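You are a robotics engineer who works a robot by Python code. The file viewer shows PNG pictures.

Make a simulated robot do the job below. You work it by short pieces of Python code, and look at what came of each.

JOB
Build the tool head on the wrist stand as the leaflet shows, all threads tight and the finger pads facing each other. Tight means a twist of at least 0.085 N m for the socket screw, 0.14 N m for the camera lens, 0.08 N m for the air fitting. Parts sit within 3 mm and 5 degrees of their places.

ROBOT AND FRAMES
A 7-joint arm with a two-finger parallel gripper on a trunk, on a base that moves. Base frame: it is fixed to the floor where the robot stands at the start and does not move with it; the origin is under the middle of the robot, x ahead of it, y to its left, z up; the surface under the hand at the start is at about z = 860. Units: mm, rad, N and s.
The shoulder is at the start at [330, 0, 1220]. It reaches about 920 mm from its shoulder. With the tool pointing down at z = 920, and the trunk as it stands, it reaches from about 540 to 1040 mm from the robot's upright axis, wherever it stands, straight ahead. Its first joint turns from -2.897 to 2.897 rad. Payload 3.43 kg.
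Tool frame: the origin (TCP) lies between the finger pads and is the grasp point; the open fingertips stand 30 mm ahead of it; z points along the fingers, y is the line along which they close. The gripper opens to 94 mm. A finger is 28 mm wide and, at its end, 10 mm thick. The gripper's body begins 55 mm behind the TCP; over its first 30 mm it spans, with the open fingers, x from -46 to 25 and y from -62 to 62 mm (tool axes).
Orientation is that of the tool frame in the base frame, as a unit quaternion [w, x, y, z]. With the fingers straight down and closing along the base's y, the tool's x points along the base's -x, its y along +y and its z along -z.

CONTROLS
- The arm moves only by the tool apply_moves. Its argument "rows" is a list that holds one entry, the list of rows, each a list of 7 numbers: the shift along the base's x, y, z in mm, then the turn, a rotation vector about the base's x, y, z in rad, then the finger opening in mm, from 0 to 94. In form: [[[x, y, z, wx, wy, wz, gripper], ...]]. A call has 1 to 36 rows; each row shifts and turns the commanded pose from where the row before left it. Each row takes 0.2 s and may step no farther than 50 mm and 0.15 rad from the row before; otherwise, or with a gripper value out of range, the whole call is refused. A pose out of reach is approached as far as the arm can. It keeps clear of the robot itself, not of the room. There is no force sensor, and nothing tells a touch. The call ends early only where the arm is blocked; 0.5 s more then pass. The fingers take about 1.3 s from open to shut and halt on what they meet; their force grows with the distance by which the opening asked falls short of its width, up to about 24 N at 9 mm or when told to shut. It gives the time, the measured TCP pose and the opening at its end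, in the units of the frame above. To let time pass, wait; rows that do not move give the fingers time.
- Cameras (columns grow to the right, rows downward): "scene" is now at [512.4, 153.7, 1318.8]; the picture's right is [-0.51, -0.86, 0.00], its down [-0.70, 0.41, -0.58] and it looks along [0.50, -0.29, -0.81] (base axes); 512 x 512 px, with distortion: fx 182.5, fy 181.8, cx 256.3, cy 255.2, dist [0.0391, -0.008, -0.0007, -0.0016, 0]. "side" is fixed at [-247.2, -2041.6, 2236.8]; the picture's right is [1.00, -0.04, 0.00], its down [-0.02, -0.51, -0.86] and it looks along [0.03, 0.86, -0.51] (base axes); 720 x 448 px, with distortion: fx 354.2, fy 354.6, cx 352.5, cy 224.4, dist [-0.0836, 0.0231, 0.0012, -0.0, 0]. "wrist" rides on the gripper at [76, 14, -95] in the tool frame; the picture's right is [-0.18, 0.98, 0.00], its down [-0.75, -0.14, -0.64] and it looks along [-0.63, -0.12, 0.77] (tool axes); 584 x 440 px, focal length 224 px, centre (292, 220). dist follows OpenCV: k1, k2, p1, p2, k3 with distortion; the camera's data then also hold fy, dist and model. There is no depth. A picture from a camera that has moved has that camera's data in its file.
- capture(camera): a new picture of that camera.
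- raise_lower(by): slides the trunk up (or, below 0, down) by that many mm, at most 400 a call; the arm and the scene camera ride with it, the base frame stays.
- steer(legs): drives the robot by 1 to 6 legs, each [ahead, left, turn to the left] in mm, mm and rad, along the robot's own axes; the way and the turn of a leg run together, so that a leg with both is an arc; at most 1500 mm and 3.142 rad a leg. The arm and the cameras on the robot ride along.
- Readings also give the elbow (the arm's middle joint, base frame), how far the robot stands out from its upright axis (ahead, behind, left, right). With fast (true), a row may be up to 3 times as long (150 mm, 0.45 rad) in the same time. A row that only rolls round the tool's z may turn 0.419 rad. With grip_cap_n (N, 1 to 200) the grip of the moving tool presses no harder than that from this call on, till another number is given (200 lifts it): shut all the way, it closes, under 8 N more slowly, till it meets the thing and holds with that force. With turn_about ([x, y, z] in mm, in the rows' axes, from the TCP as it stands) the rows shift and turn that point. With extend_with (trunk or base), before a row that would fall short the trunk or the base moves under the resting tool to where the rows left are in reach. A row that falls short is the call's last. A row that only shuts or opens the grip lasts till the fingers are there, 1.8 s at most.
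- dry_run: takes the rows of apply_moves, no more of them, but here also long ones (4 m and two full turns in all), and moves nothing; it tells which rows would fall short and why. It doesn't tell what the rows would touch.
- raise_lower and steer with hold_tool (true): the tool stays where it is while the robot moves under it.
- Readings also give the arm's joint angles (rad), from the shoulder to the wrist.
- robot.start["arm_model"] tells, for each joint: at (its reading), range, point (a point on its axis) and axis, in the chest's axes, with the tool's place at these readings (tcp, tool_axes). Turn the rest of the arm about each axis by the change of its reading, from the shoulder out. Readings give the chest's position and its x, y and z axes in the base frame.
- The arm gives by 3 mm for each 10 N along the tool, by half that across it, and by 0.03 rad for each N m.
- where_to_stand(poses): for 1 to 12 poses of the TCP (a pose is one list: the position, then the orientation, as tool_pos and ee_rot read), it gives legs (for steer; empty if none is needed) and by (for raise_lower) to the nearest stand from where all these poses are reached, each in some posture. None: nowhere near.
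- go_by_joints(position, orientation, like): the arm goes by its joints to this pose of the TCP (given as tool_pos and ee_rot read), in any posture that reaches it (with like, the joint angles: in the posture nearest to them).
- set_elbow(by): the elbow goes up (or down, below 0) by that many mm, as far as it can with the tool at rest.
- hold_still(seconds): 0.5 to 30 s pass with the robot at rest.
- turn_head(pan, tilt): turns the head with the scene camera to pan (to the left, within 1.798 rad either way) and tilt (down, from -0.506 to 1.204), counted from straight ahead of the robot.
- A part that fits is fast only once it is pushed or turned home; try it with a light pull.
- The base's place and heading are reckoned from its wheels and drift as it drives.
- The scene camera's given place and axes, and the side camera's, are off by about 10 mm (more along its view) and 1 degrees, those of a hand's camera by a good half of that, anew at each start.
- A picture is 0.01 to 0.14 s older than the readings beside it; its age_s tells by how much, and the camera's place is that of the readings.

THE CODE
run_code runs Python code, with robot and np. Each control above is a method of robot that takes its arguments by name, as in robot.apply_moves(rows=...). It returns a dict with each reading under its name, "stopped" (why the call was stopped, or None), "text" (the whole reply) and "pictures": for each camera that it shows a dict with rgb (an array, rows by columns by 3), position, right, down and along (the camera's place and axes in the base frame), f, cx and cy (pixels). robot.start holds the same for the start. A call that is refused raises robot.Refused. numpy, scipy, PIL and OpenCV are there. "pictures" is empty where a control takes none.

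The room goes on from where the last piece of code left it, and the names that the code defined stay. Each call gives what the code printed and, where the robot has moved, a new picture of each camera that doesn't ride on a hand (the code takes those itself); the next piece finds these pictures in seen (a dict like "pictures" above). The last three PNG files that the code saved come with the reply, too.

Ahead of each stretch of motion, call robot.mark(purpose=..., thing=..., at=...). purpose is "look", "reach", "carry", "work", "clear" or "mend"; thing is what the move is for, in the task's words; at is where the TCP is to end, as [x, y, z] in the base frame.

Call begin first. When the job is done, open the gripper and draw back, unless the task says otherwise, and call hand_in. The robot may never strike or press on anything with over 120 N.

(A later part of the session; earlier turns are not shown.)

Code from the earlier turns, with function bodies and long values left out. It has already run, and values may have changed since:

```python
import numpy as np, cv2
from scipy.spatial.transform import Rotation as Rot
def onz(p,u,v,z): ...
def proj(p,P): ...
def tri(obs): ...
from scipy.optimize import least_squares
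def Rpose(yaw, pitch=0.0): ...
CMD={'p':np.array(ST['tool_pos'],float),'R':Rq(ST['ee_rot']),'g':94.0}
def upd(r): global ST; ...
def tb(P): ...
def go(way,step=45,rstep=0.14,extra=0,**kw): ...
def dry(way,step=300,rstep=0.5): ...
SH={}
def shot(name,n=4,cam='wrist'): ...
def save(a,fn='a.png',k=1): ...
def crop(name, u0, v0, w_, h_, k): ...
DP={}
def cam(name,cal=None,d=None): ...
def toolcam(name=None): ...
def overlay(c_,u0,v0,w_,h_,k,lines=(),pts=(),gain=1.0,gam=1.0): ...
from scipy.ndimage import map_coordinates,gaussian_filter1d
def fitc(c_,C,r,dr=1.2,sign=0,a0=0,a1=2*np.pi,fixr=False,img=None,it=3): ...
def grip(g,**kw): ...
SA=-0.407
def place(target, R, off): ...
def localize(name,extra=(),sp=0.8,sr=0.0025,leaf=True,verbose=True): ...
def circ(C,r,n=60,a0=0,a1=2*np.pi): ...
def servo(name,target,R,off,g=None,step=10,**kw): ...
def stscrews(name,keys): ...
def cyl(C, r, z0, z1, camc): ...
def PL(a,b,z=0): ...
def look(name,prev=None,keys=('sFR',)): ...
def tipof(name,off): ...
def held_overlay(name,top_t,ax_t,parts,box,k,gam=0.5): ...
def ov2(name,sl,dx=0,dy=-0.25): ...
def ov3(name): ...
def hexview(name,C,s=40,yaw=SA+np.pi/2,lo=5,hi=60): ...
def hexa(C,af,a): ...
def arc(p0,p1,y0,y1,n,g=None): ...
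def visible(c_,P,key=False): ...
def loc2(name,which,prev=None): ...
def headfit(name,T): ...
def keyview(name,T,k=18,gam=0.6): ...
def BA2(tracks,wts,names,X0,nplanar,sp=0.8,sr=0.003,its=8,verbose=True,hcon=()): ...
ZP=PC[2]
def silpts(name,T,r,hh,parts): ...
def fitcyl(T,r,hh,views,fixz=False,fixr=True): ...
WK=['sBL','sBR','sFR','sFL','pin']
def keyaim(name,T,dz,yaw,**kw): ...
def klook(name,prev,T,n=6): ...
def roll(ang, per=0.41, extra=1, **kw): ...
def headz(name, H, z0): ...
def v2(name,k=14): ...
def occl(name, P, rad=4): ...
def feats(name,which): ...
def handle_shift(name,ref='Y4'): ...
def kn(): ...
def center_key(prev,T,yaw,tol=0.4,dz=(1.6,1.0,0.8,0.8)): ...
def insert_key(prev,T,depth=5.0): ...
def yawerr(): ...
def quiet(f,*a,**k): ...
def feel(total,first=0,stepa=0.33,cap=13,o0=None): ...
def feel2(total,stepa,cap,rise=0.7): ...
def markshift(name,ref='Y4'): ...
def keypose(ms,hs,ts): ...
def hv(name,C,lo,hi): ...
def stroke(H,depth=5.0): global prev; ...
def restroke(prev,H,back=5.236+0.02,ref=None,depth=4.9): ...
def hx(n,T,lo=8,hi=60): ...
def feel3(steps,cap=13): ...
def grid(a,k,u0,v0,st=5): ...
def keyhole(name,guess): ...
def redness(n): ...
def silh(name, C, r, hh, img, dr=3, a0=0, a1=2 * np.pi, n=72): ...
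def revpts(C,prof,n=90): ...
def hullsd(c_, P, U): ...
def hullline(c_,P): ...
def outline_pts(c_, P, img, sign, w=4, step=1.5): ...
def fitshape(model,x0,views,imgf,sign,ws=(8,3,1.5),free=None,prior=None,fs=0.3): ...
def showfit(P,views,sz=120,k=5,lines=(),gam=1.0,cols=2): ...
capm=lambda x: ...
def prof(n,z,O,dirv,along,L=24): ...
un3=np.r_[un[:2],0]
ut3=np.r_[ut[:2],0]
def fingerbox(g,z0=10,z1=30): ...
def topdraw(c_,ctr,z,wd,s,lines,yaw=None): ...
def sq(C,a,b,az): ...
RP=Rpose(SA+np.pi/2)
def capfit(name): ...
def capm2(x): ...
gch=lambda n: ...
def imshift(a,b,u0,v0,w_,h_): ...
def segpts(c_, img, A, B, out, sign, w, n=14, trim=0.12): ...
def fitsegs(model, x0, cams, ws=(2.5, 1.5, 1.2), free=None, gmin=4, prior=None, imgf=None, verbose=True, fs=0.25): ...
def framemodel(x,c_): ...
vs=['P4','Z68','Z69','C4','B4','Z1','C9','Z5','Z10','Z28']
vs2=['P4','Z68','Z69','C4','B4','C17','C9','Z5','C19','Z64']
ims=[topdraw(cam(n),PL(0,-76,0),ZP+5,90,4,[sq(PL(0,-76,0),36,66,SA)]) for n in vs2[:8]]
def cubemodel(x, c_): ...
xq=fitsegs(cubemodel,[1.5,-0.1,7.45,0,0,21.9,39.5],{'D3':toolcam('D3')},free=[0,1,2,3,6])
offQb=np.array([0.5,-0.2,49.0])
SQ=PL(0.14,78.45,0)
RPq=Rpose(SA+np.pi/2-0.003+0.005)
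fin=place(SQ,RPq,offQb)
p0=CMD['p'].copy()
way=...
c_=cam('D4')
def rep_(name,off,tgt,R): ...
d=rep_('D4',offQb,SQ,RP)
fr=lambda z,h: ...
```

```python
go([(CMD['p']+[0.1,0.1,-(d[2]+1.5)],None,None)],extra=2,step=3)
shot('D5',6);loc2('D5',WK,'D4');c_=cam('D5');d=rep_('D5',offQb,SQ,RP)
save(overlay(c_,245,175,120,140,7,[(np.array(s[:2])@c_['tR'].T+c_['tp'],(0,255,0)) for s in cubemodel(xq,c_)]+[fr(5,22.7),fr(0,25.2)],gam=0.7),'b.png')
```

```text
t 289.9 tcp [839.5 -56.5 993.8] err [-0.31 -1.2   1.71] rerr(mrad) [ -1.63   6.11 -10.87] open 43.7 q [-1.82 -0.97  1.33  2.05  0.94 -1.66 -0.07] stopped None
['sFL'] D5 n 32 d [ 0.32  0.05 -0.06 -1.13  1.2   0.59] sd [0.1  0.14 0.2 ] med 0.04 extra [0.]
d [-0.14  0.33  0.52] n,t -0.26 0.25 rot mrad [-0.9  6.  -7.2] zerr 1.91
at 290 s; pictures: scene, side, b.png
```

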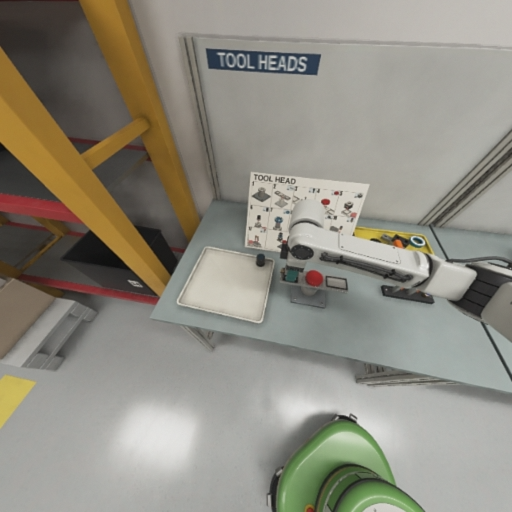

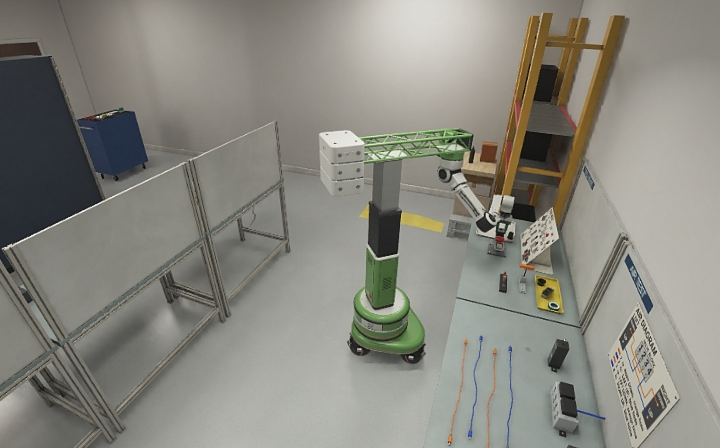

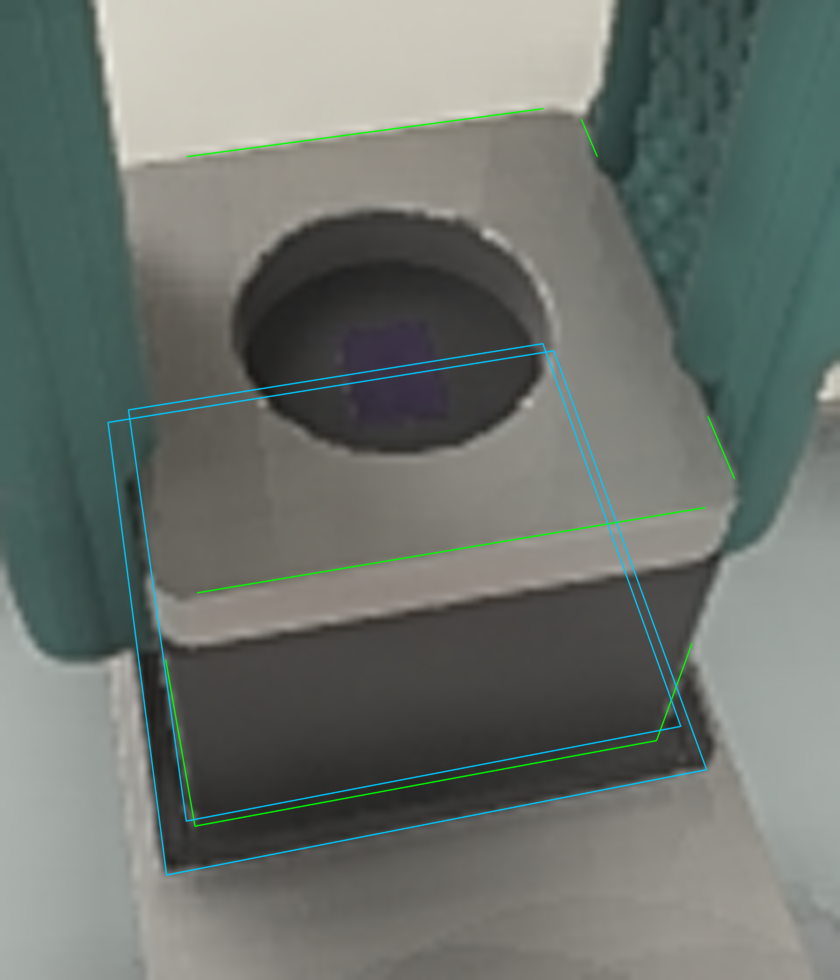

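```python
robot.mark(purpose='work',thing='camera',at=fin.round(1).tolist())
go([(CMD['p']+[0,0,-4.6],None,None)],extra=3,step=2.4)
shot('D6',6);loc2('D6',WK,'D5');d=rep_('D6',offQb,SQ,RP)
print('cube',imshift('D5','D6',270,190,70,50),'cap edge',imshift('D5','D6',280,315,90,40))
```

```text
t 291.0 tcp [839.5 -56.5 993.8] err [-0.31 -1.2   6.31] rerr(mrad) [ -1.63   6.11 -10.87] open 43.7 q [-1.82 -0.97  1.33  2.05  0.94 -1.66 -0.07] stopped None
['sFL'] D6 n 32 d [ 0.32  0.05 -0.12 -1.09  1.15  0.45] sd [0.1  0.14 0.2 ] med 0.04 extra [0.01]
d [-0.13  0.35  0.5 ] n,t -0.26 0.27 rot mrad [-1.2  5.9 -7.5] zerr 6.49
cube [ 0.   -0.01] cap edge [-0.05 -0.01]
at 291 s; pictures: scene, side
```

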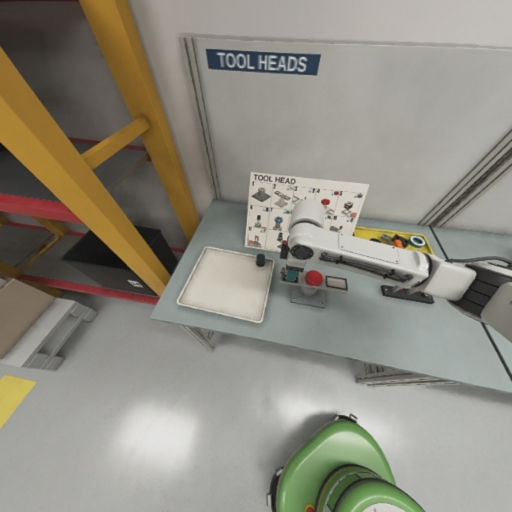

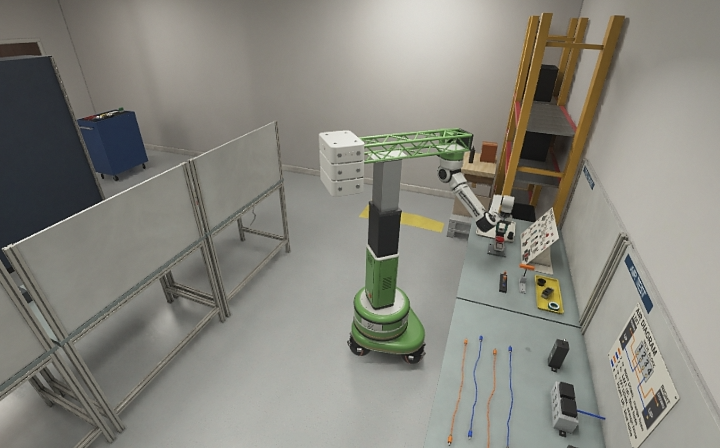

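```python
z0=cam('D6')['tp'][2]
go([(np.r_[CMD['p'][:2],z0],None,None),(np.r_[CMD['p'][:2],z0+1.3],None,None),(np.r_[CMD['p'][:2],z0+2.6],None,None)],extra=2,step=7)
shot('D7',6);loc2('D7',WK,'D6');d=rep_('D7',offQb,SQ,RP)
print('cube',imshift('D6','D7',270,190,70,50),'cap edge',imshift('D6','D7',280,315,90,40))
```

```text
t 292.1 tcp [839.5 -56.4 993.8] err [-0.31 -1.1  -2.77] rerr(mrad) [ -0.53   4.44 -10.87] open 43.7 q [-1.82 -0.97  1.33  2.05  0.94 -1.66 -0.07] stopped None
['sFL'] D7 n 32 d [ 0.3  -0.05 -0.09 -0.85  1.15  0.74] sd [0.1  0.14 0.2 ] med 0.04 extra [0.01]
d [-0.15  0.29  0.52] n,t -0.25 0.21 rot mrad [-1.1  5.9 -7.2] zerr -2.57
cube [0.03 0.02] cap edge [ 0.26 -0.07]
at 292 s; pictures: scene, side
```

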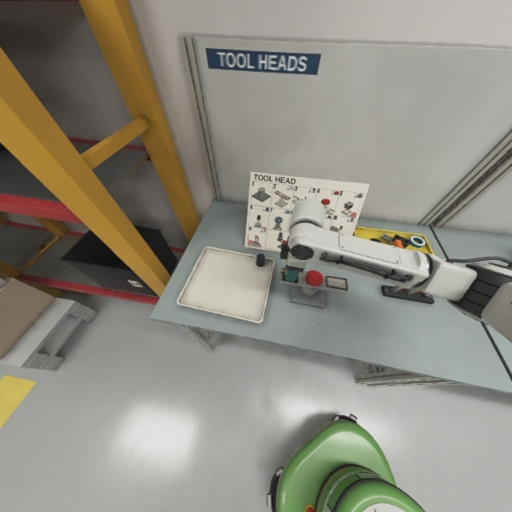

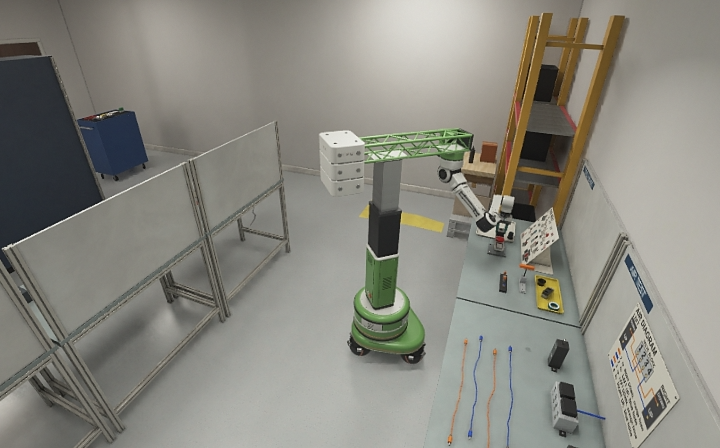

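```python
LN0=np.array([957,19,890.])
vis=[]
for n in SH:
    if n=='tmp' or 'q' not in SH[n]: continue
    c_=cam(n);u=proj(c_,LN0)[0];depth=(LN0-c_['position'])@c_['along']
    if 20<u[0]<564 and 20<u[1]<420 and depth>0:
        px=SH[n]['rgb'][int(u[1]),int(u[0])]
        if px.max()<75 and abs(px[0]-px[1])<12 and u[1]<300: vis.append((round(depth),n,c_['position'].round().tolist(),n in DP))
vis.sort();print(vis[:40])
vs=['T1','T2','T3','S1','Z68','Z69','D1','Z28']
ims=[]
for n in vs:
    c_=cam(n);u=np.array([583,439])-proj(c_,LN0)[0]
    ims.append(overlay(c_,int(np.clip(u[0]-45,0,494)),int(np.clip(u[1]-45,0,350)),90,90,4,[],gam=0.55))
save(np.vstack([np.hstack(ims[:4]),np.hstack(ims[4:])]))
save(np.hstack([crop('L3',75,215,80,80,8),crop('L1',80,360,80,80,8)]),'b.png')
```

```text
[(202, 'S1', [782.0, -110.0, 1095.0], True), (232, 'Z5', [888.0, -190.0, 1135.0], True), (235, 'D1', [777.0, 106.0, 1031.0], False), (254, 'T1', [814.0, -40.0, 1100.0], True), (270, 'Z27', [872.0, -206.0, 1135.0], True), (276, 'Z7', [753.0, -100.0, 1134.0], True), (279, 'Z68', [725.0, -77.0, 1129.0], True), (305, 'C18', [728.0, -135.0, 1082.0], True), (305, 'C19', [727.0, -135.0, 1082.0], True), (309, 'Z69', [719.0, -89.0, 1140.0], True), (316, 'C10', [764.0, -186.0, 1070.0], True), (316, 'C11', [764.0, -185.0, 1070.0], True), (316, 'C16', [764.0, -186.0, 1069.0], True), (316, 'C7', [764.0, -186.0, 1071.0], True), (317, 'C12', [764.0, -186.0, 1071.0], True), (317, 'C13', [763.0, -186.0, 1070.0], True), (317, 'C15', [763.0, -186.0, 1070.0], True), (317, 'C6', [764.0, -186.0, 1070.0], True), (317, 'C8', [763.0, -186.0, 1071.0], True), (318, 'A5', [778.0, -203.0, 1068.0], False), (318, 'C14', [764.0, -187.0, 1072.0], True), (318, 'C5', [764.0, -186.0, 1073.0], True), (319, 'A4', [777.0, -203.0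, 1068.0], True), (319, 'C9', [764.0, -185.0, 1074.0], True), (321, 'A3', [776.0, -203.0, 1071.0], True), (321, 'P2', [761.0, -194.0, 1071.0], True), (324, 'C4', [763.0, -187.0, 1079.0], True), (326, 'P1', [763.0, -195.0, 1077.0], True), (326, 'Z44', [791.0, -205.0, 1134.0], True), (327, 'Z45', [790.0, -205.0, 1134.0], True), (327, 'Z48', [790.0, -205.0, 1135.0], True), (327, 'Z49', [790.0, -206.0, 1135.0], True), (327, 'Z50', [791.0, -206.0, 1134.0], True), (328, 'Z47', [791.0, -206.0, 1136.0], True), (330, 'Z46', [791.0, -204.0, 1139.0], True), (331, 'A2', [778.0, -205.0, 1082.0], True), (332, 'B4', [763.0, -192.0, 1087.0], True), (334, 'A1', [779.0, -203.0, 1089.0], True), (336, 'A6', [777.0, -202.0, 1091.0], True), (337, 'P4', [760.0, -192.0, 1090.0], True)]
at 292 s; pictures: a.png, b.png
```

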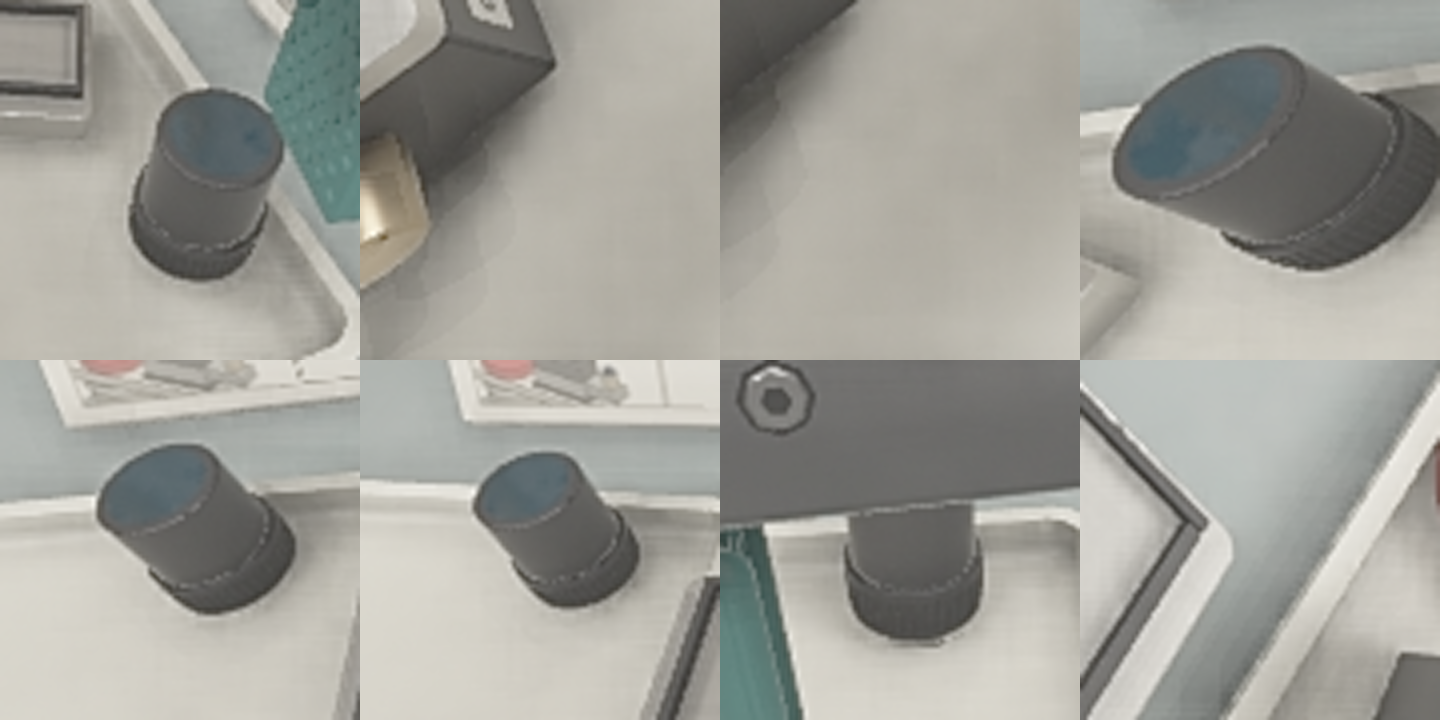

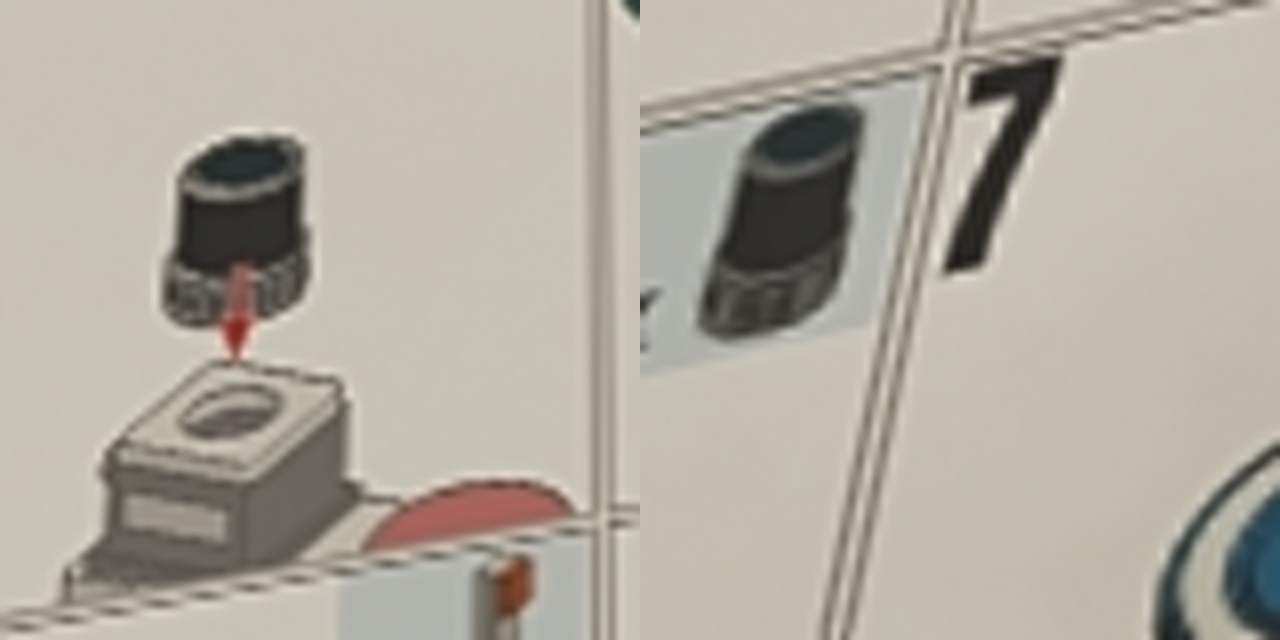

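```python
def fitunion(model,x0,cams,sign=1,ws=(6,3,1.5),free=None,prior=None,imgf=None,gmin=0.0,fs=0.3):
    x=np.array(x0,float);free=list(range(len(x))) if free is None else free
    ims={n:(c_['rgb'].mean(2) if imgf is None else imgf(c_)) for n,c_ in cams.items()}
    for w in ws:
        E={}
        for n,c_ in cams.items():
            Ps=model(x);U_=[];G_=[]
            for i,P in enumerate(Ps):
                U,g=outline_pts(c_,P,ims[n],sign,w);ok=(U[:,0]>2)&(U[:,0]<581)&(U[:,1]>2)&(U[:,1]<437)&(g*10>gmin)
                for j,P2 in enumerate(Ps):
                    if j!=i: ok&=hullsd(c_,P2,U)>0.5
                U_.append(U[ok]);G_.append(g[ok])
            g=np.concatenate(G_);E[n]=(np.vstack(U_),np.sqrt(np.clip(g/np.median(g),0,1)))
        def res(xx):
            Ps=model(xx);return {n:np.min([hullsd(c_,P,E[n][0]) for P in Ps],axis=0)*E[n][1] for n,c_ in cams.items()}
        def f(y):
            xx=x.copy();xx[free]=y;o=list(res(xx).values())
            if prior is not None: o.append(prior(xx))
            return np.concatenate(o)
        x[free]=least_squares(f,x[free],loss='cauchy',f_scale=max(fs,w/6)).x
    print('fit',x.round(2).tolist(),{n:(len(r),float(np.median(np.abs(r)).round(2))) for n,r in res(x).items()});return x
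def showunion(Ps,cams,sz=90,k=4,cols=4,gam=0.6,lines=()):
    ims=[]
    for n,c_ in cams.items():
        u=np.array([583,439])-proj(c_,np.vstack(Ps).mean(0))[0]
        ims.append(overlay(c_,int(np.clip(u[0]-sz/2,0,584-sz)),int(np.clip(u[1]-sz/2,0,440-sz)),sz,sz,k,[(hullline(c_,P),(0,255,0)) for P in Ps]+list(lines),gam=gam))
    while len(ims)%cols: ims.append(0*ims[0])
    return np.vstack([np.hstack(ims[i:i+cols]) for i in range(0,len(ims),cols)])
def lensm(x):
    cx,cy,r1,r2,zt,zk,zb=x
    return [revpts([cx,cy],[(r1,zt),(r1,zk)],60),revpts([cx,cy],[(r2,zk),(r2,zb)],60)]
cs={n:cam(n) for n in ['T1','S1','Z68','Z69','Z5','Z27','Z7','C18']}
xl_=fitunion(lensm,[957,19,15.5,17.5,915,881,868],cs)
save(showunion(lensm(xl_),cs))
```

```text
fit [962.46, 14.76, 16.75, 19.02, 910.89, 881.47, 866.21] {'T1': (92, 0.11), 'S1': (141, 0.12), 'Z68': (92, 0.08), 'Z69': (81, 0.09), 'Z5': (124, 0.13), 'Z27': (100, 0.13), 'Z7': (92, 0.09), 'C18': (70, 0.16)}
at 292 s; pictures: a.png
```

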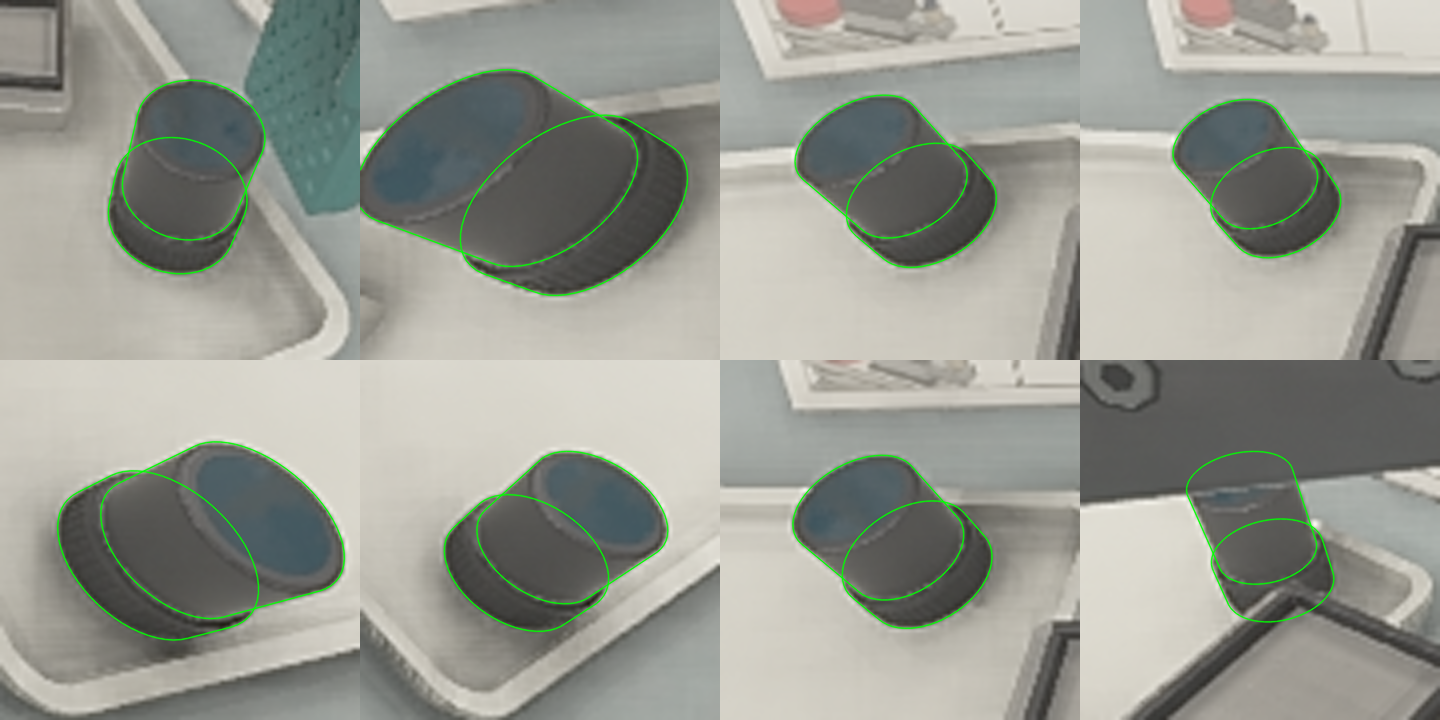

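```python
LENS=np.r_[xl_[:2],xl_[4]];offL=np.array([0,0,5.6]);RL=Rpose(1.9);gl=place(LENS,RL,offL)
robot.mark(purpose='clear',thing='camera',at=[846,-50,1030])
go([(np.r_[CMD['p'][:2],z0-0.8],None,None)],step=7)
grip(58)
shot('D8',6);loc2('D8',WK,'D7')
p0=CMD['p'].copy()
way=[(p0+[0,0,30],None,58),(p0+[18,10,42],Rpose(1.45),54)]
go(way,extra=2)
shot('D9',6);loc2('D9',WK,'D7')
obs=[]
for n in ['D8','D9']:
    c_=cam(n);C,r,e=fitc(c_,SQ+[0,0,40.5],12.6,1.5,1,a0=SA+np.pi/2+1.3,a1=SA+np.pi/2+5.0);print(C,r,e);obs.append((c_,*proj(c_,C)[0]))
print(tri(obs),SQ)
save(np.hstack([topdraw(cam(n),SQ,ZP+40.5,70,8,[sq(SQ,43.8,43.8,SA),circ(SQ,12.6)]) for n in ['D8','D9']]))
way2=[(gl+[-40,-22,95],Rpose(1.75),48),(gl+[-3,0,60],RL,48),(gl+[-0.7,2,30],RL,48)]
dry(way2+[(gl,RL,48),(gl+[0,0,90],Rpose(2.4),48),(SQ+[0,0,105],Rpose(3.6),48)])
```

```text
t 292.5 tcp [839.5 -56.4 993.8] err [-0.31 -1.1   0.63] rerr(mrad) [ -1.63   6.11 -10.87] open 43.7 q [-1.82 -0.97  1.33  2.05  0.94 -1.66 -0.07] stopped None
t 293.5 tcp [840.  -56.4 993.5] err [ 0.19 -1.1   0.33] rerr(mrad) [-1.63  6.11 -0.89] open 57.7 q [-1.82 -0.97  1.33  2.05  0.94 -1.66 -0.08] stopped None
['sFL'] D8 n 30 d [-0.05 -0.25 -0.16 -1.58  2.05 -1.62] sd [0.11 0.15 0.2 ] med 0.05 extra [0.02]
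t 294.9 tcp [ 857.2  -48.6 1035.5] err [-0.61 -3.3   0.33] rerr(mrad) [ 1.67  4.15 -2.36] open 53.7 q [-1.89 -1.01  1.44  2.06  1.02 -1.73 -0.34] stopped None
['sBL'] D9 n 54 d [ 0.43  0.25  0.42 -0.16  0.25  1.29] sd [0.15 0.16 0.23] med 0.05 extra [0.05]
[840.56 -57.62 984.97] 12.820404745925165 0.04060443672225307
[840.05 -57.89 984.97] 12.87825705861317 0.06865653313126252
(array([839.94, -58.48, 986.26]), [array([-0.03, -0.02]), array([0.02, 0.03])]) [840.3  -58.13 944.47]
8 every row is in reach
at 295 s; pictures: scene, side, a.png
```

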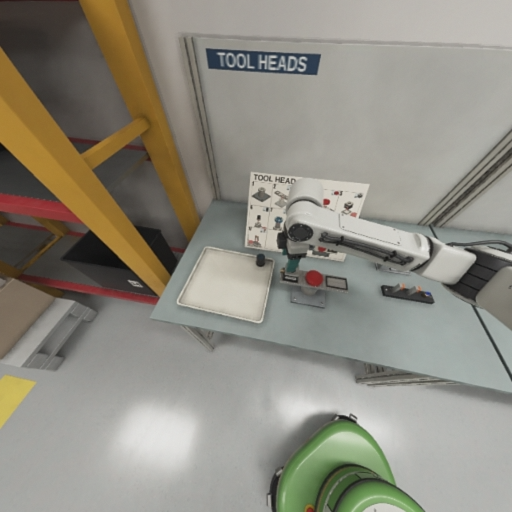

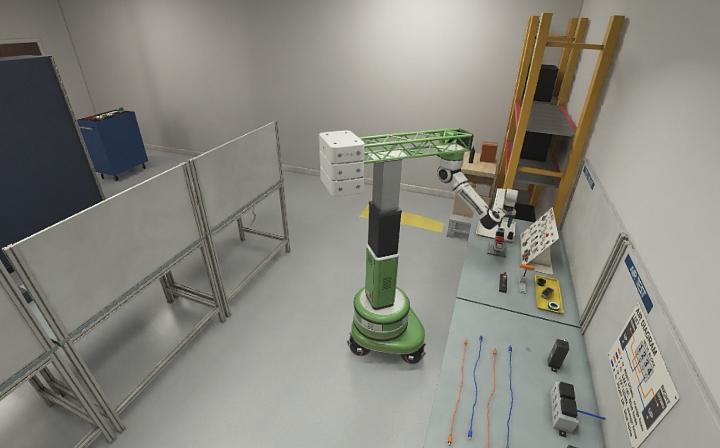

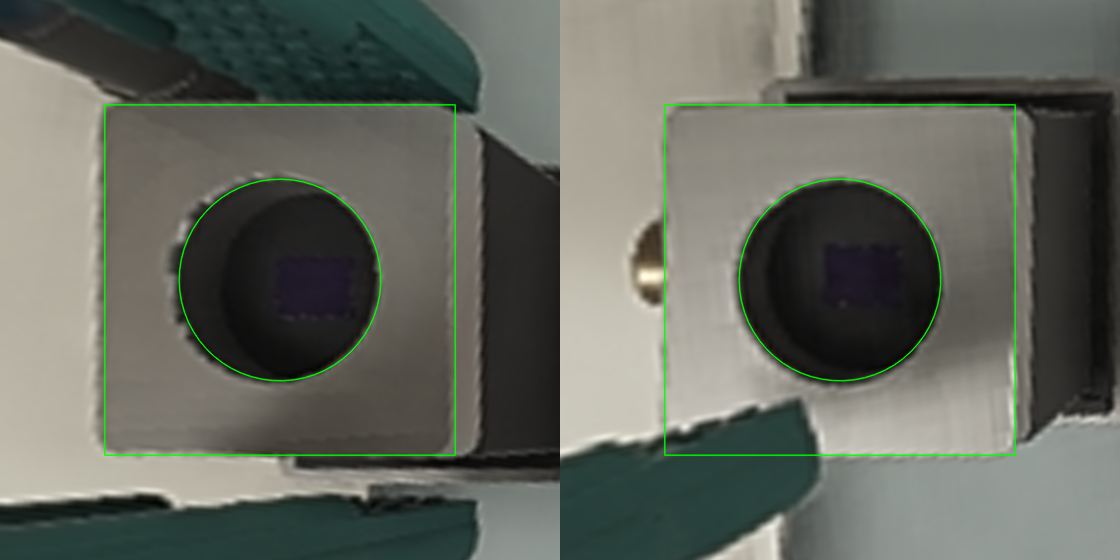

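```python
MOUNT=np.array([840.05,-58.35,986.2])
robot.mark(purpose='reach',thing='camera lens',at=gl.round(1).tolist())
way2=[(gl+[-45,-25,105],Rpose(1.72),48),(gl+[-4,0,65],RL,48),(gl+[-0.7,2.2,32],RL,48)]
go(way2,extra=2)
shot('E1',6);localize('E1');c_=cam('E1');print(c_['tp']-gl)
x=fitunion(lensm,xl_,{'E1':c_},free=[0,1],ws=(4,2,1.5));print('lens in tool',c_['tR'].T@(np.r_[x[:2],895]-c_['tp']))
save(SH['E1']['rgb'][::-1,::-1],'a.png',2);save(showunion(lensm(x),{'E1':c_},sz=110,k=7,cols=1),'b.png')
```

```text
t 296.6 tcp [962.3  15.  947.9] err [ 0.54 -1.96 -0.59] rerr(mrad) [ 0.7   4.42 -6.58] open 47.3 q [-2.3  -0.94  1.6   1.45  0.94 -1.53 -0.97] stopped None
E1 n 22 d [ 0.43 -0.21 -0.02 -0.55 -0.32 -0.62] sd [0.14 0.13 0.14] med 0.08 extra []
[ 0.18 -0.26 31.56]
fit [961.49, 16.1, 16.75, 19.02, 910.89, 881.47, 866.21] {'E1': (83, 0.47)}
lens in tool [-1.83  0.32 53.05]
at 297 s; pictures: scene, side, a.png, b.png
```

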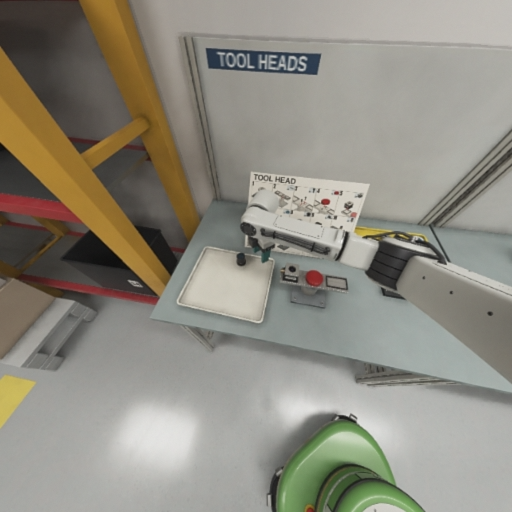

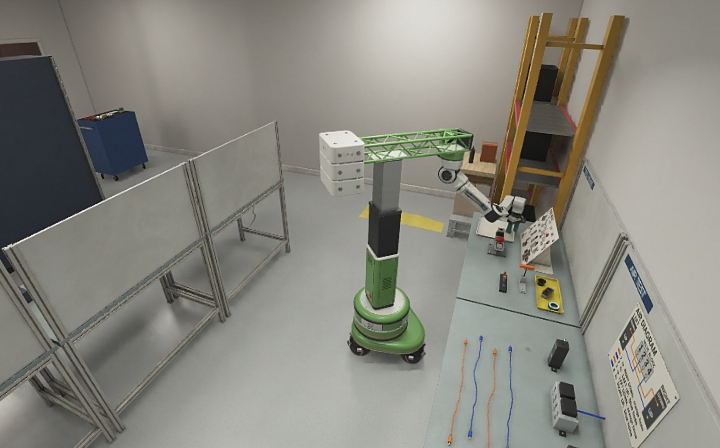

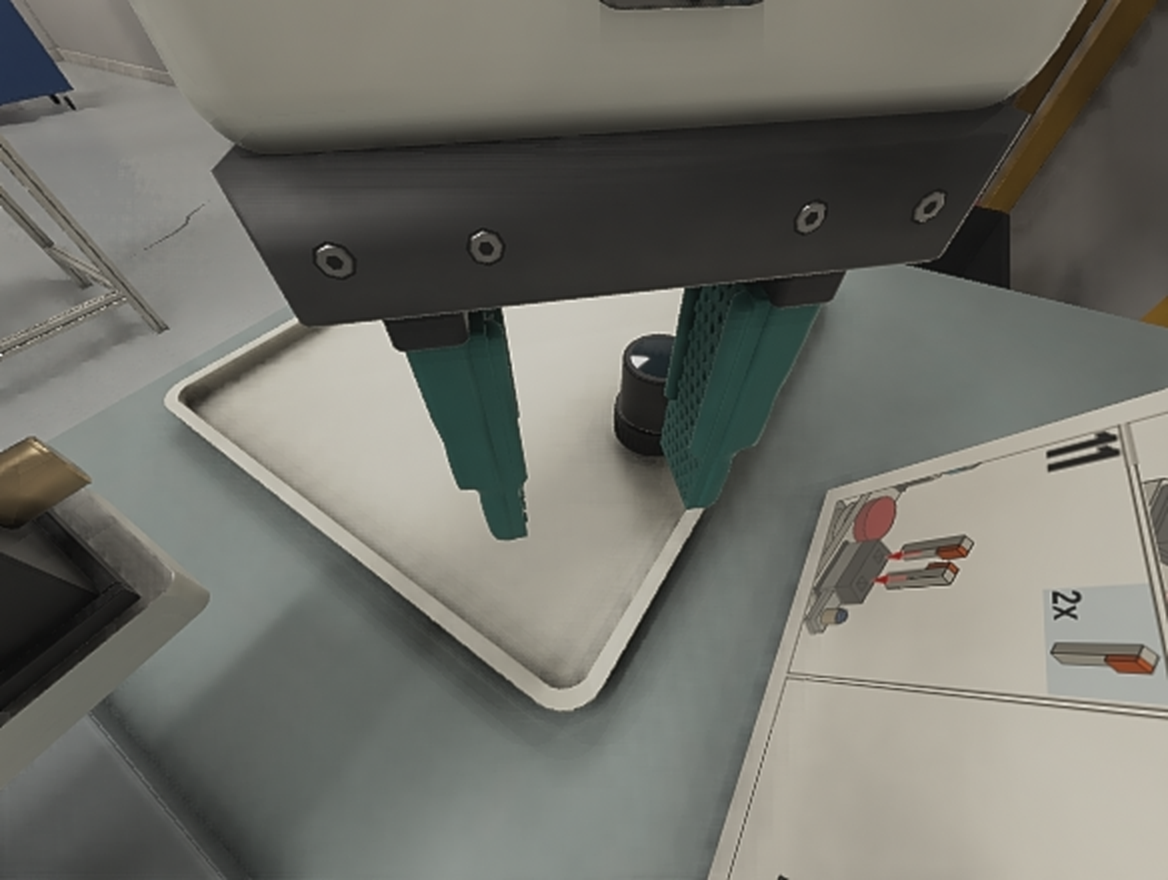

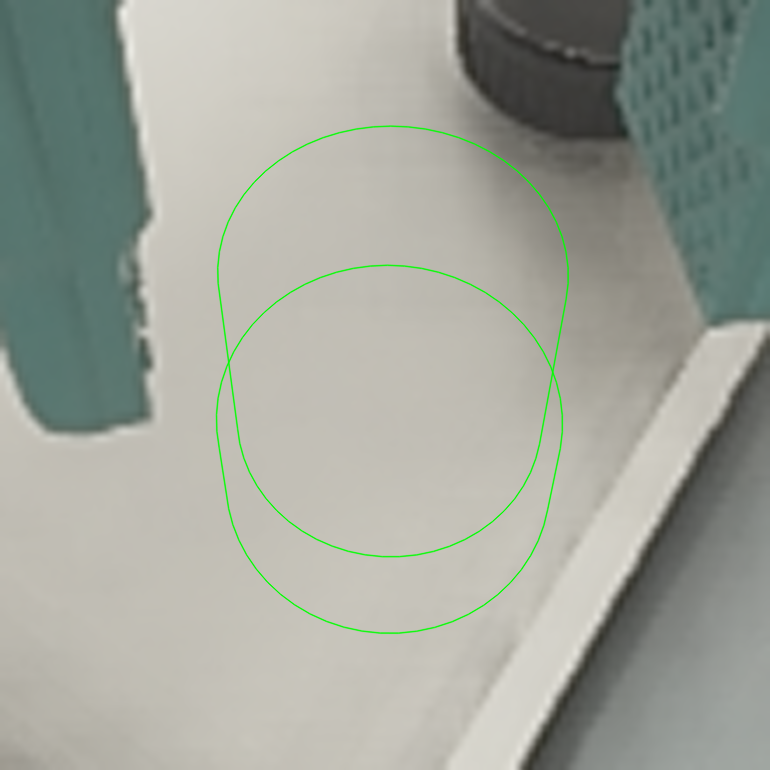

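```python
import time
time.sleep(1.0)
shot('E2',6);localize('E2');c_=cam('E2')
print('moved between pictures',imshift('E1','E2',300,160,34,70))
P=onz(c_,583-657/2,439-357/2,910.9);print(P)
x0=xl_.copy();x0[:2]=P[:2]
green=lambda c_:np.where((c_['rgb'][...,1]-c_['rgb'][...,0])>14,40,c_['rgb'].mean(2))
x=fitunion(lensm,x0,{'E2':c_},free=[0,1],ws=(4,2,1.5),gmin=10);print(tb(np.r_[x[:2],0]),tb(LENS),np.linalg.norm(x[:2]-LENS[:2]))
save(showunion(lensm(x),{'E2':c_},sz=90,k=8,cols=1),'b.png');xl2=x
shot('sc',3,'scene');save(SH['sc']['rgb'][220:340,160:460],'a.png',4)
```

```text
E2 n 22 d [ 0.43 -0.21 -0.02 -0.54 -0.32 -0.63] sd [0.14 0.13 0.14] med 0.08 extra []
moved between pictures [ 0. -0.]
[979.72  87.61 910.9 ]
fit [981.53, 87.65, 16.75, 19.02, 910.89, 881.47, 866.21] {'E2': (83, 0.11)}
[855.74 487.99   0.  ] [868.73 413.8  910.89] 75.34465973928826
at 297 s; pictures: b.png, a.png
```

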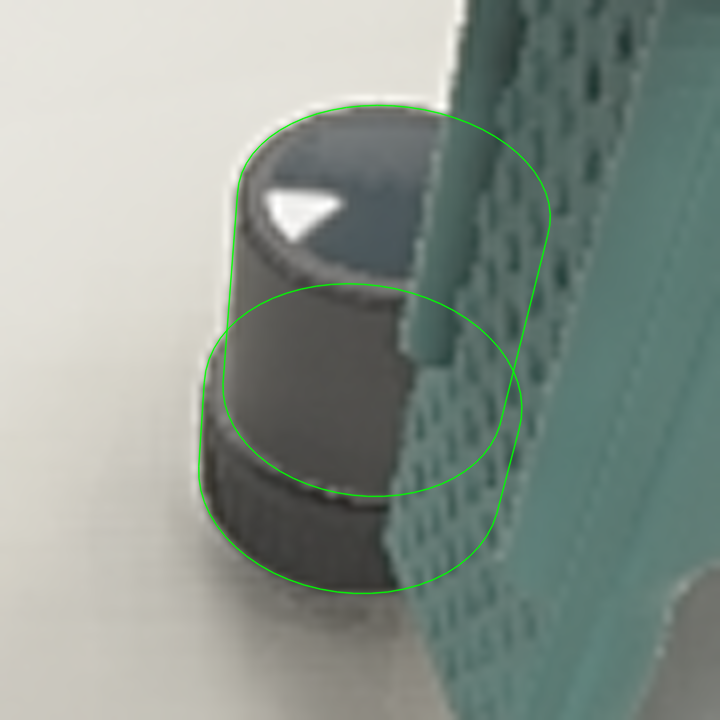

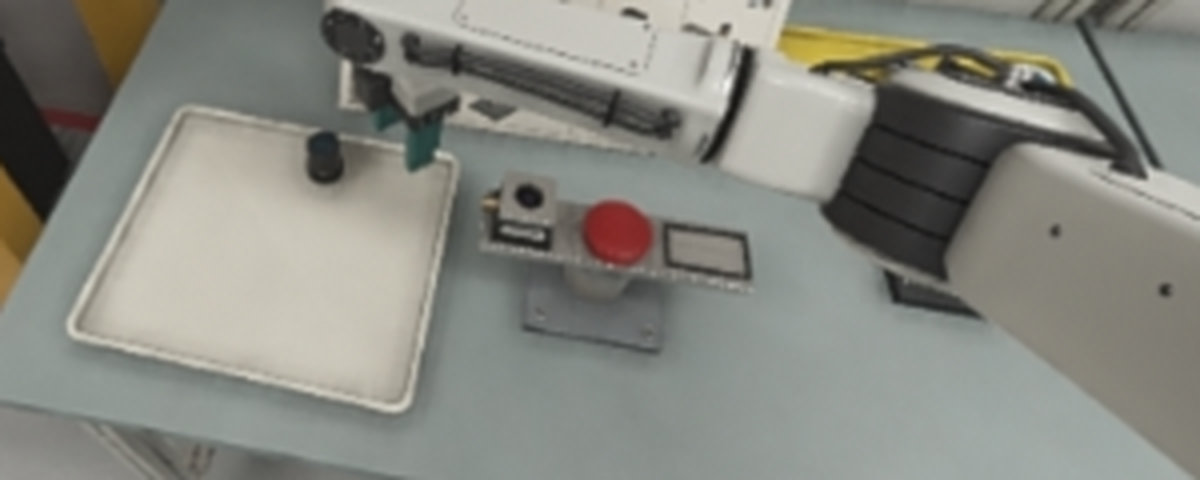

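```python
LENS=np.r_[xl2[:2],xl2[4]];gl=place(LENS,RL,offL)
robot.mark(purpose='reach',thing='camera lens',at=gl.round(1).tolist())
p0=CMD['p'].copy()
way=[(p0+[6,22,9],RL,48),(gl+[-2,-4,42],RL,48),(gl+[-0.8,2.2,32],RL,48)]
dry(way+[(gl,RL,48)])
go(way,step=30,extra=2)
shot('E3',6);localize('E3');c_=cam('E3');print(c_['tp']-gl)
x=fitunion(lensm,xl2,{'E3':c_},free=[0,1],ws=(4,2,1.5));print('lens in tool',c_['tR'].T@(np.r_[x[:2],895]-c_['tp']))
x=fitunion(lensm,x,{'E3':c_,'E2':cam('E2')},ws=(2,1.5),gmin=10)
save(showunion(lensm(x),{'E3':c_},sz=110,k=7,cols=1),'b.png')
```

```text
4 every row is in reach
t 298.1 tcp [981.8  88.7 948.8] err [ 1.07 -1.15  0.31] rerr(mrad) [-0.93  5.58 -6.58] open 47.3 q [-2.52 -0.98  1.65  1.28  0.99 -1.48 -0.92] stopped None
E3 n 8 d [ 0.08 -0.88  1.04  0.05 -0.93 -0.05] sd [0.26 0.22 0.26] med 0.1 extra []
[ 0.59 -0.48 33.02]
fit [981.12, 87.94, 16.75, 19.02, 910.89, 881.47, 866.21] {'E3': (117, 0.53)}
lens in tool [-0.99  0.49 54.51]
fit [981.88, 92.64, 17.25, 19.64, 906.9, 876.39, 860.52] {'E3': (10, 0.35), 'E2': (84, 0.11)}
at 298 s; pictures: scene, side, b.png
```

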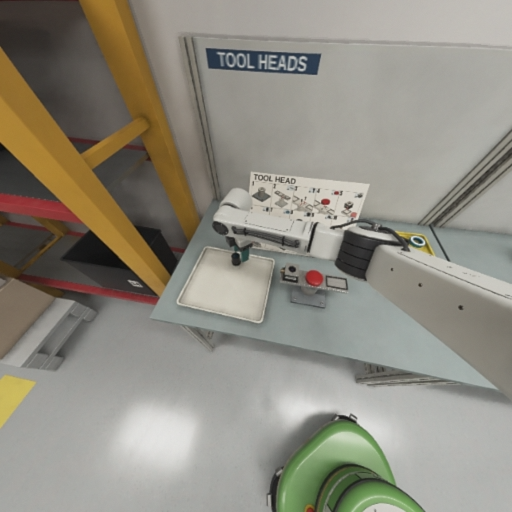

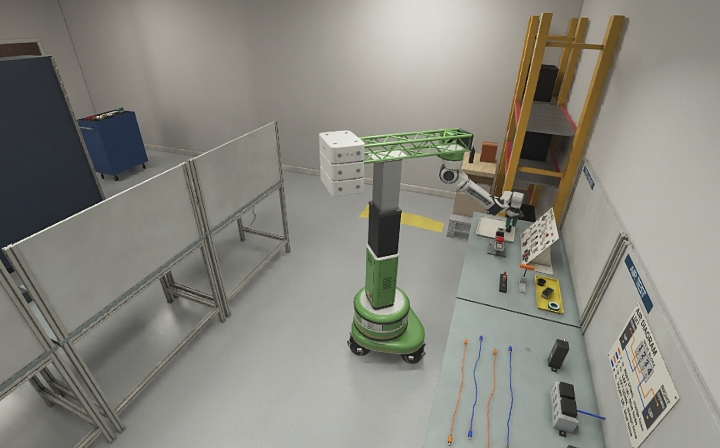

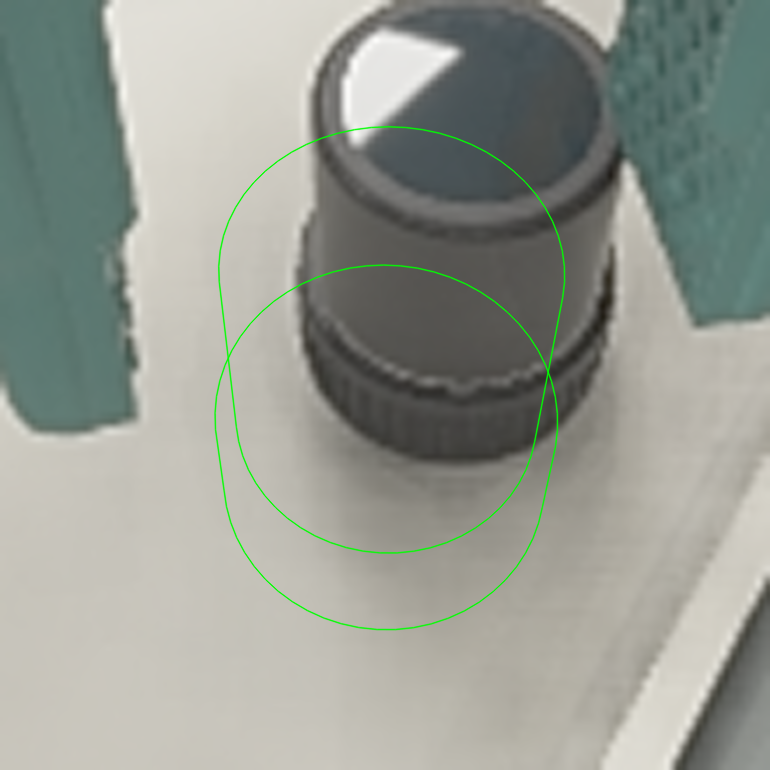

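```python
def lensnow(name,guess_px=None,x0=None):
    c_=cam(name);x0=xl2.copy() if x0 is None else x0.copy()
    if guess_px is not None: x0[:2]=onz(c_,583-guess_px[0],439-guess_px[1],910.9)[:2]
    x=fitunion(lensm,x0,{name:c_},free=[0,1],ws=(5,2,1.5),gmin=10);print('lens in tool',(c_['tR'].T@(np.r_[x[:2],895]-c_['tp'])).round(2));return x
u=np.array([583,439])-proj(c_,np.vstack(lensm(x)).mean(0))[0];u0,v0=int(u[0]-55),int(u[1]-55)
x3=lensnow('E3',(u0+470/7,v0+115/7))
print(x3[:2]-xl2[:2],np.arctan2(*(x3[:2]-xl2[:2])[::-1]))
upd(robot.hold_still(seconds=1.5))
shot('E4',6);localize('E4');x4=lensnow('E4',x0=x3)
save(SH['E4']['rgb'][::-1,::-1],'a.png',2);save(showunion(lensm(x4),{'E4':cam('E4')},sz=110,k=7,cols=1),'b.png')
```

```text
fit [988.17, 110.7, 16.75, 19.02, 910.89, 881.47, 866.21] {'E3': (116, 0.1)}
lens in tool [-20.33 -13.43  54.48]
[ 6.64 23.05] 1.2903092502435127
E4 n 8 d [ 0.18 -0.62  0.61  0.23 -1.    0.1 ] sd [0.26 0.22 0.26] med 0.1 extra []
fit [988.1, 110.68, 16.75, 19.02, 910.89, 881.47, 866.21] {'E4': (117, 0.1)}
lens in tool [-20.3  -13.18  54.06]
at 300 s; pictures: scene, side, a.png, b.png
```

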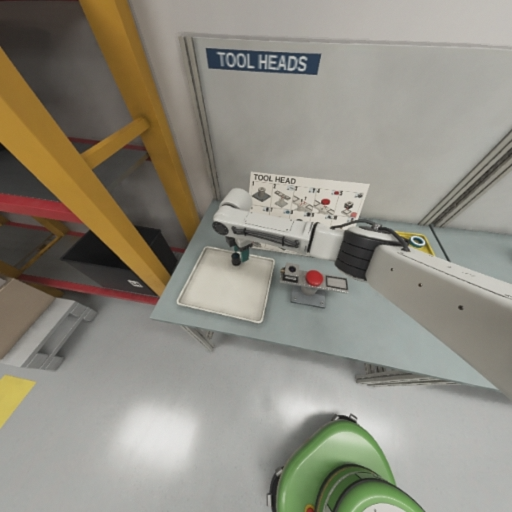

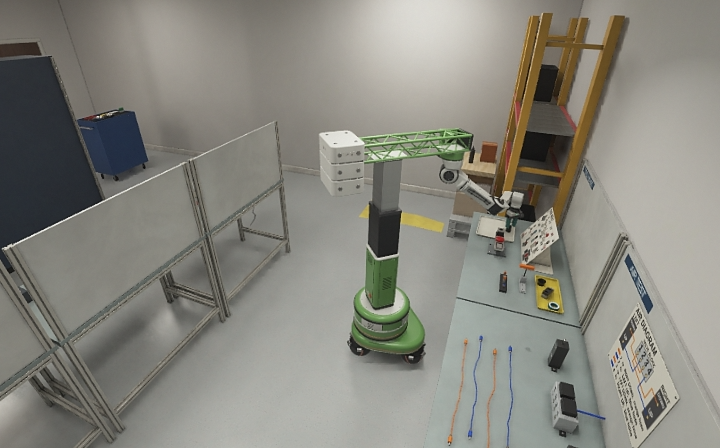

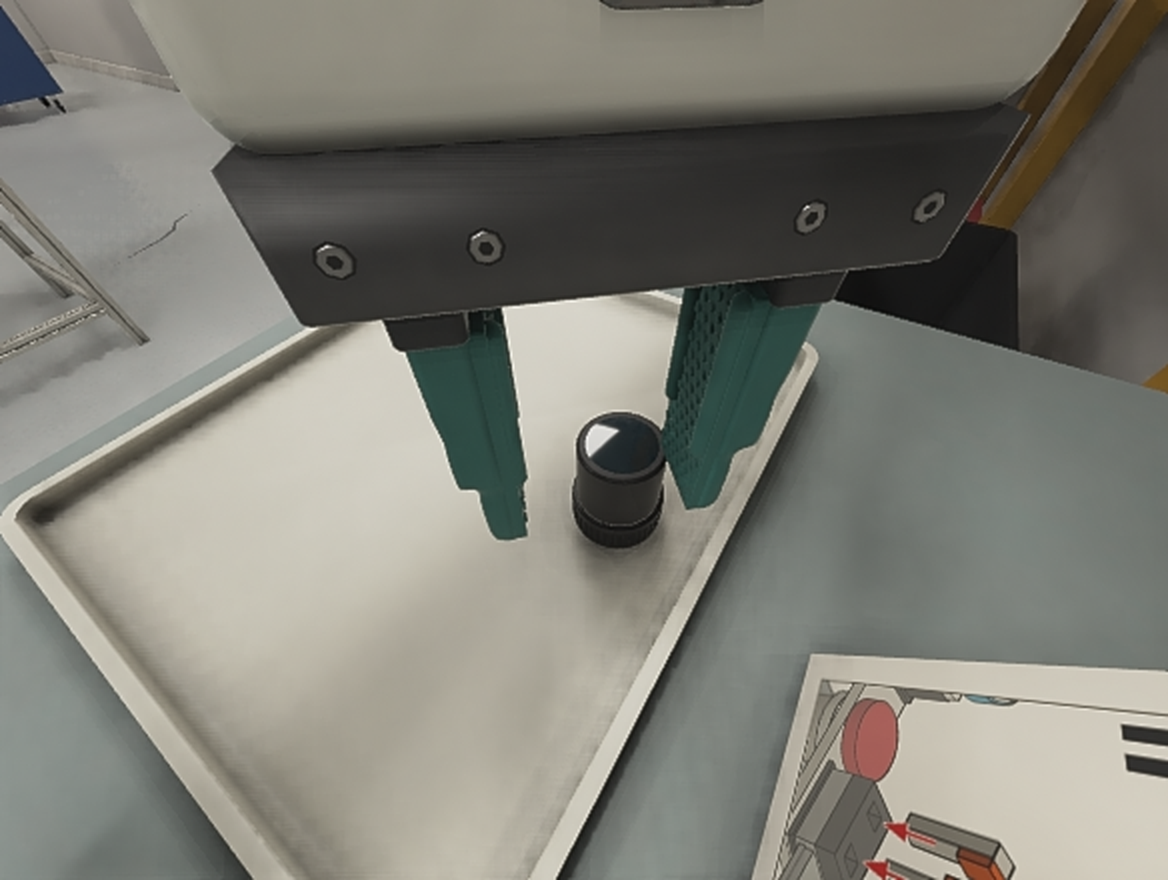

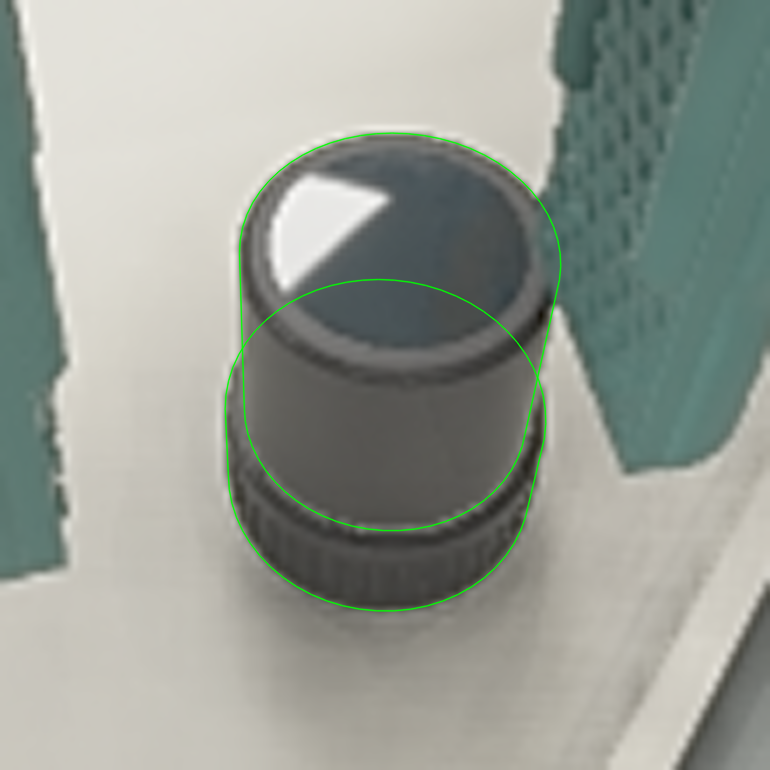

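```python
LENS=np.r_[x4[:2],x4[4]];gl=place(LENS,RL,offL)
robot.mark(purpose='reach',thing='camera lens',at=gl.round(1).tolist())
d=gl-cam('E4')['tp'];p0=CMD['p'].copy()
go([(p0+[d[0],d[1],0],RL,48)],step=14,extra=2)
shot('E5',6);localize('E5');x5=lensnow('E5',x0=x4);print(cam('E5')['tp']-gl)
save(showunion(lensm(x5),{'E5':cam('E5')},sz=110,k=7,cols=1),'b.png')
```

```text
t 300.5 tcp [985.9 111.1 947.2] err [-0.68 -2.19 -1.29] rerr(mrad) [-0.93  5.58 -6.58] open 47.3 q [-2.6  -1.    1.66  1.21  1.01 -1.46 -0.91] stopped None
E5 n 4 d [ 0.99 -0.14  0.89  0.51 -1.54 -0.05] sd [0.36 0.24 0.5 ] med 0.14 extra []
fit [988.17, 110.76, 16.75, 19.02, 910.89, 881.47, 866.21] {'E5': (135, 0.09)}
lens in tool [-0.18 -1.25 53.57]
[-0.86 -0.45 32.08]
at 301 s; pictures: scene, side, b.png
```

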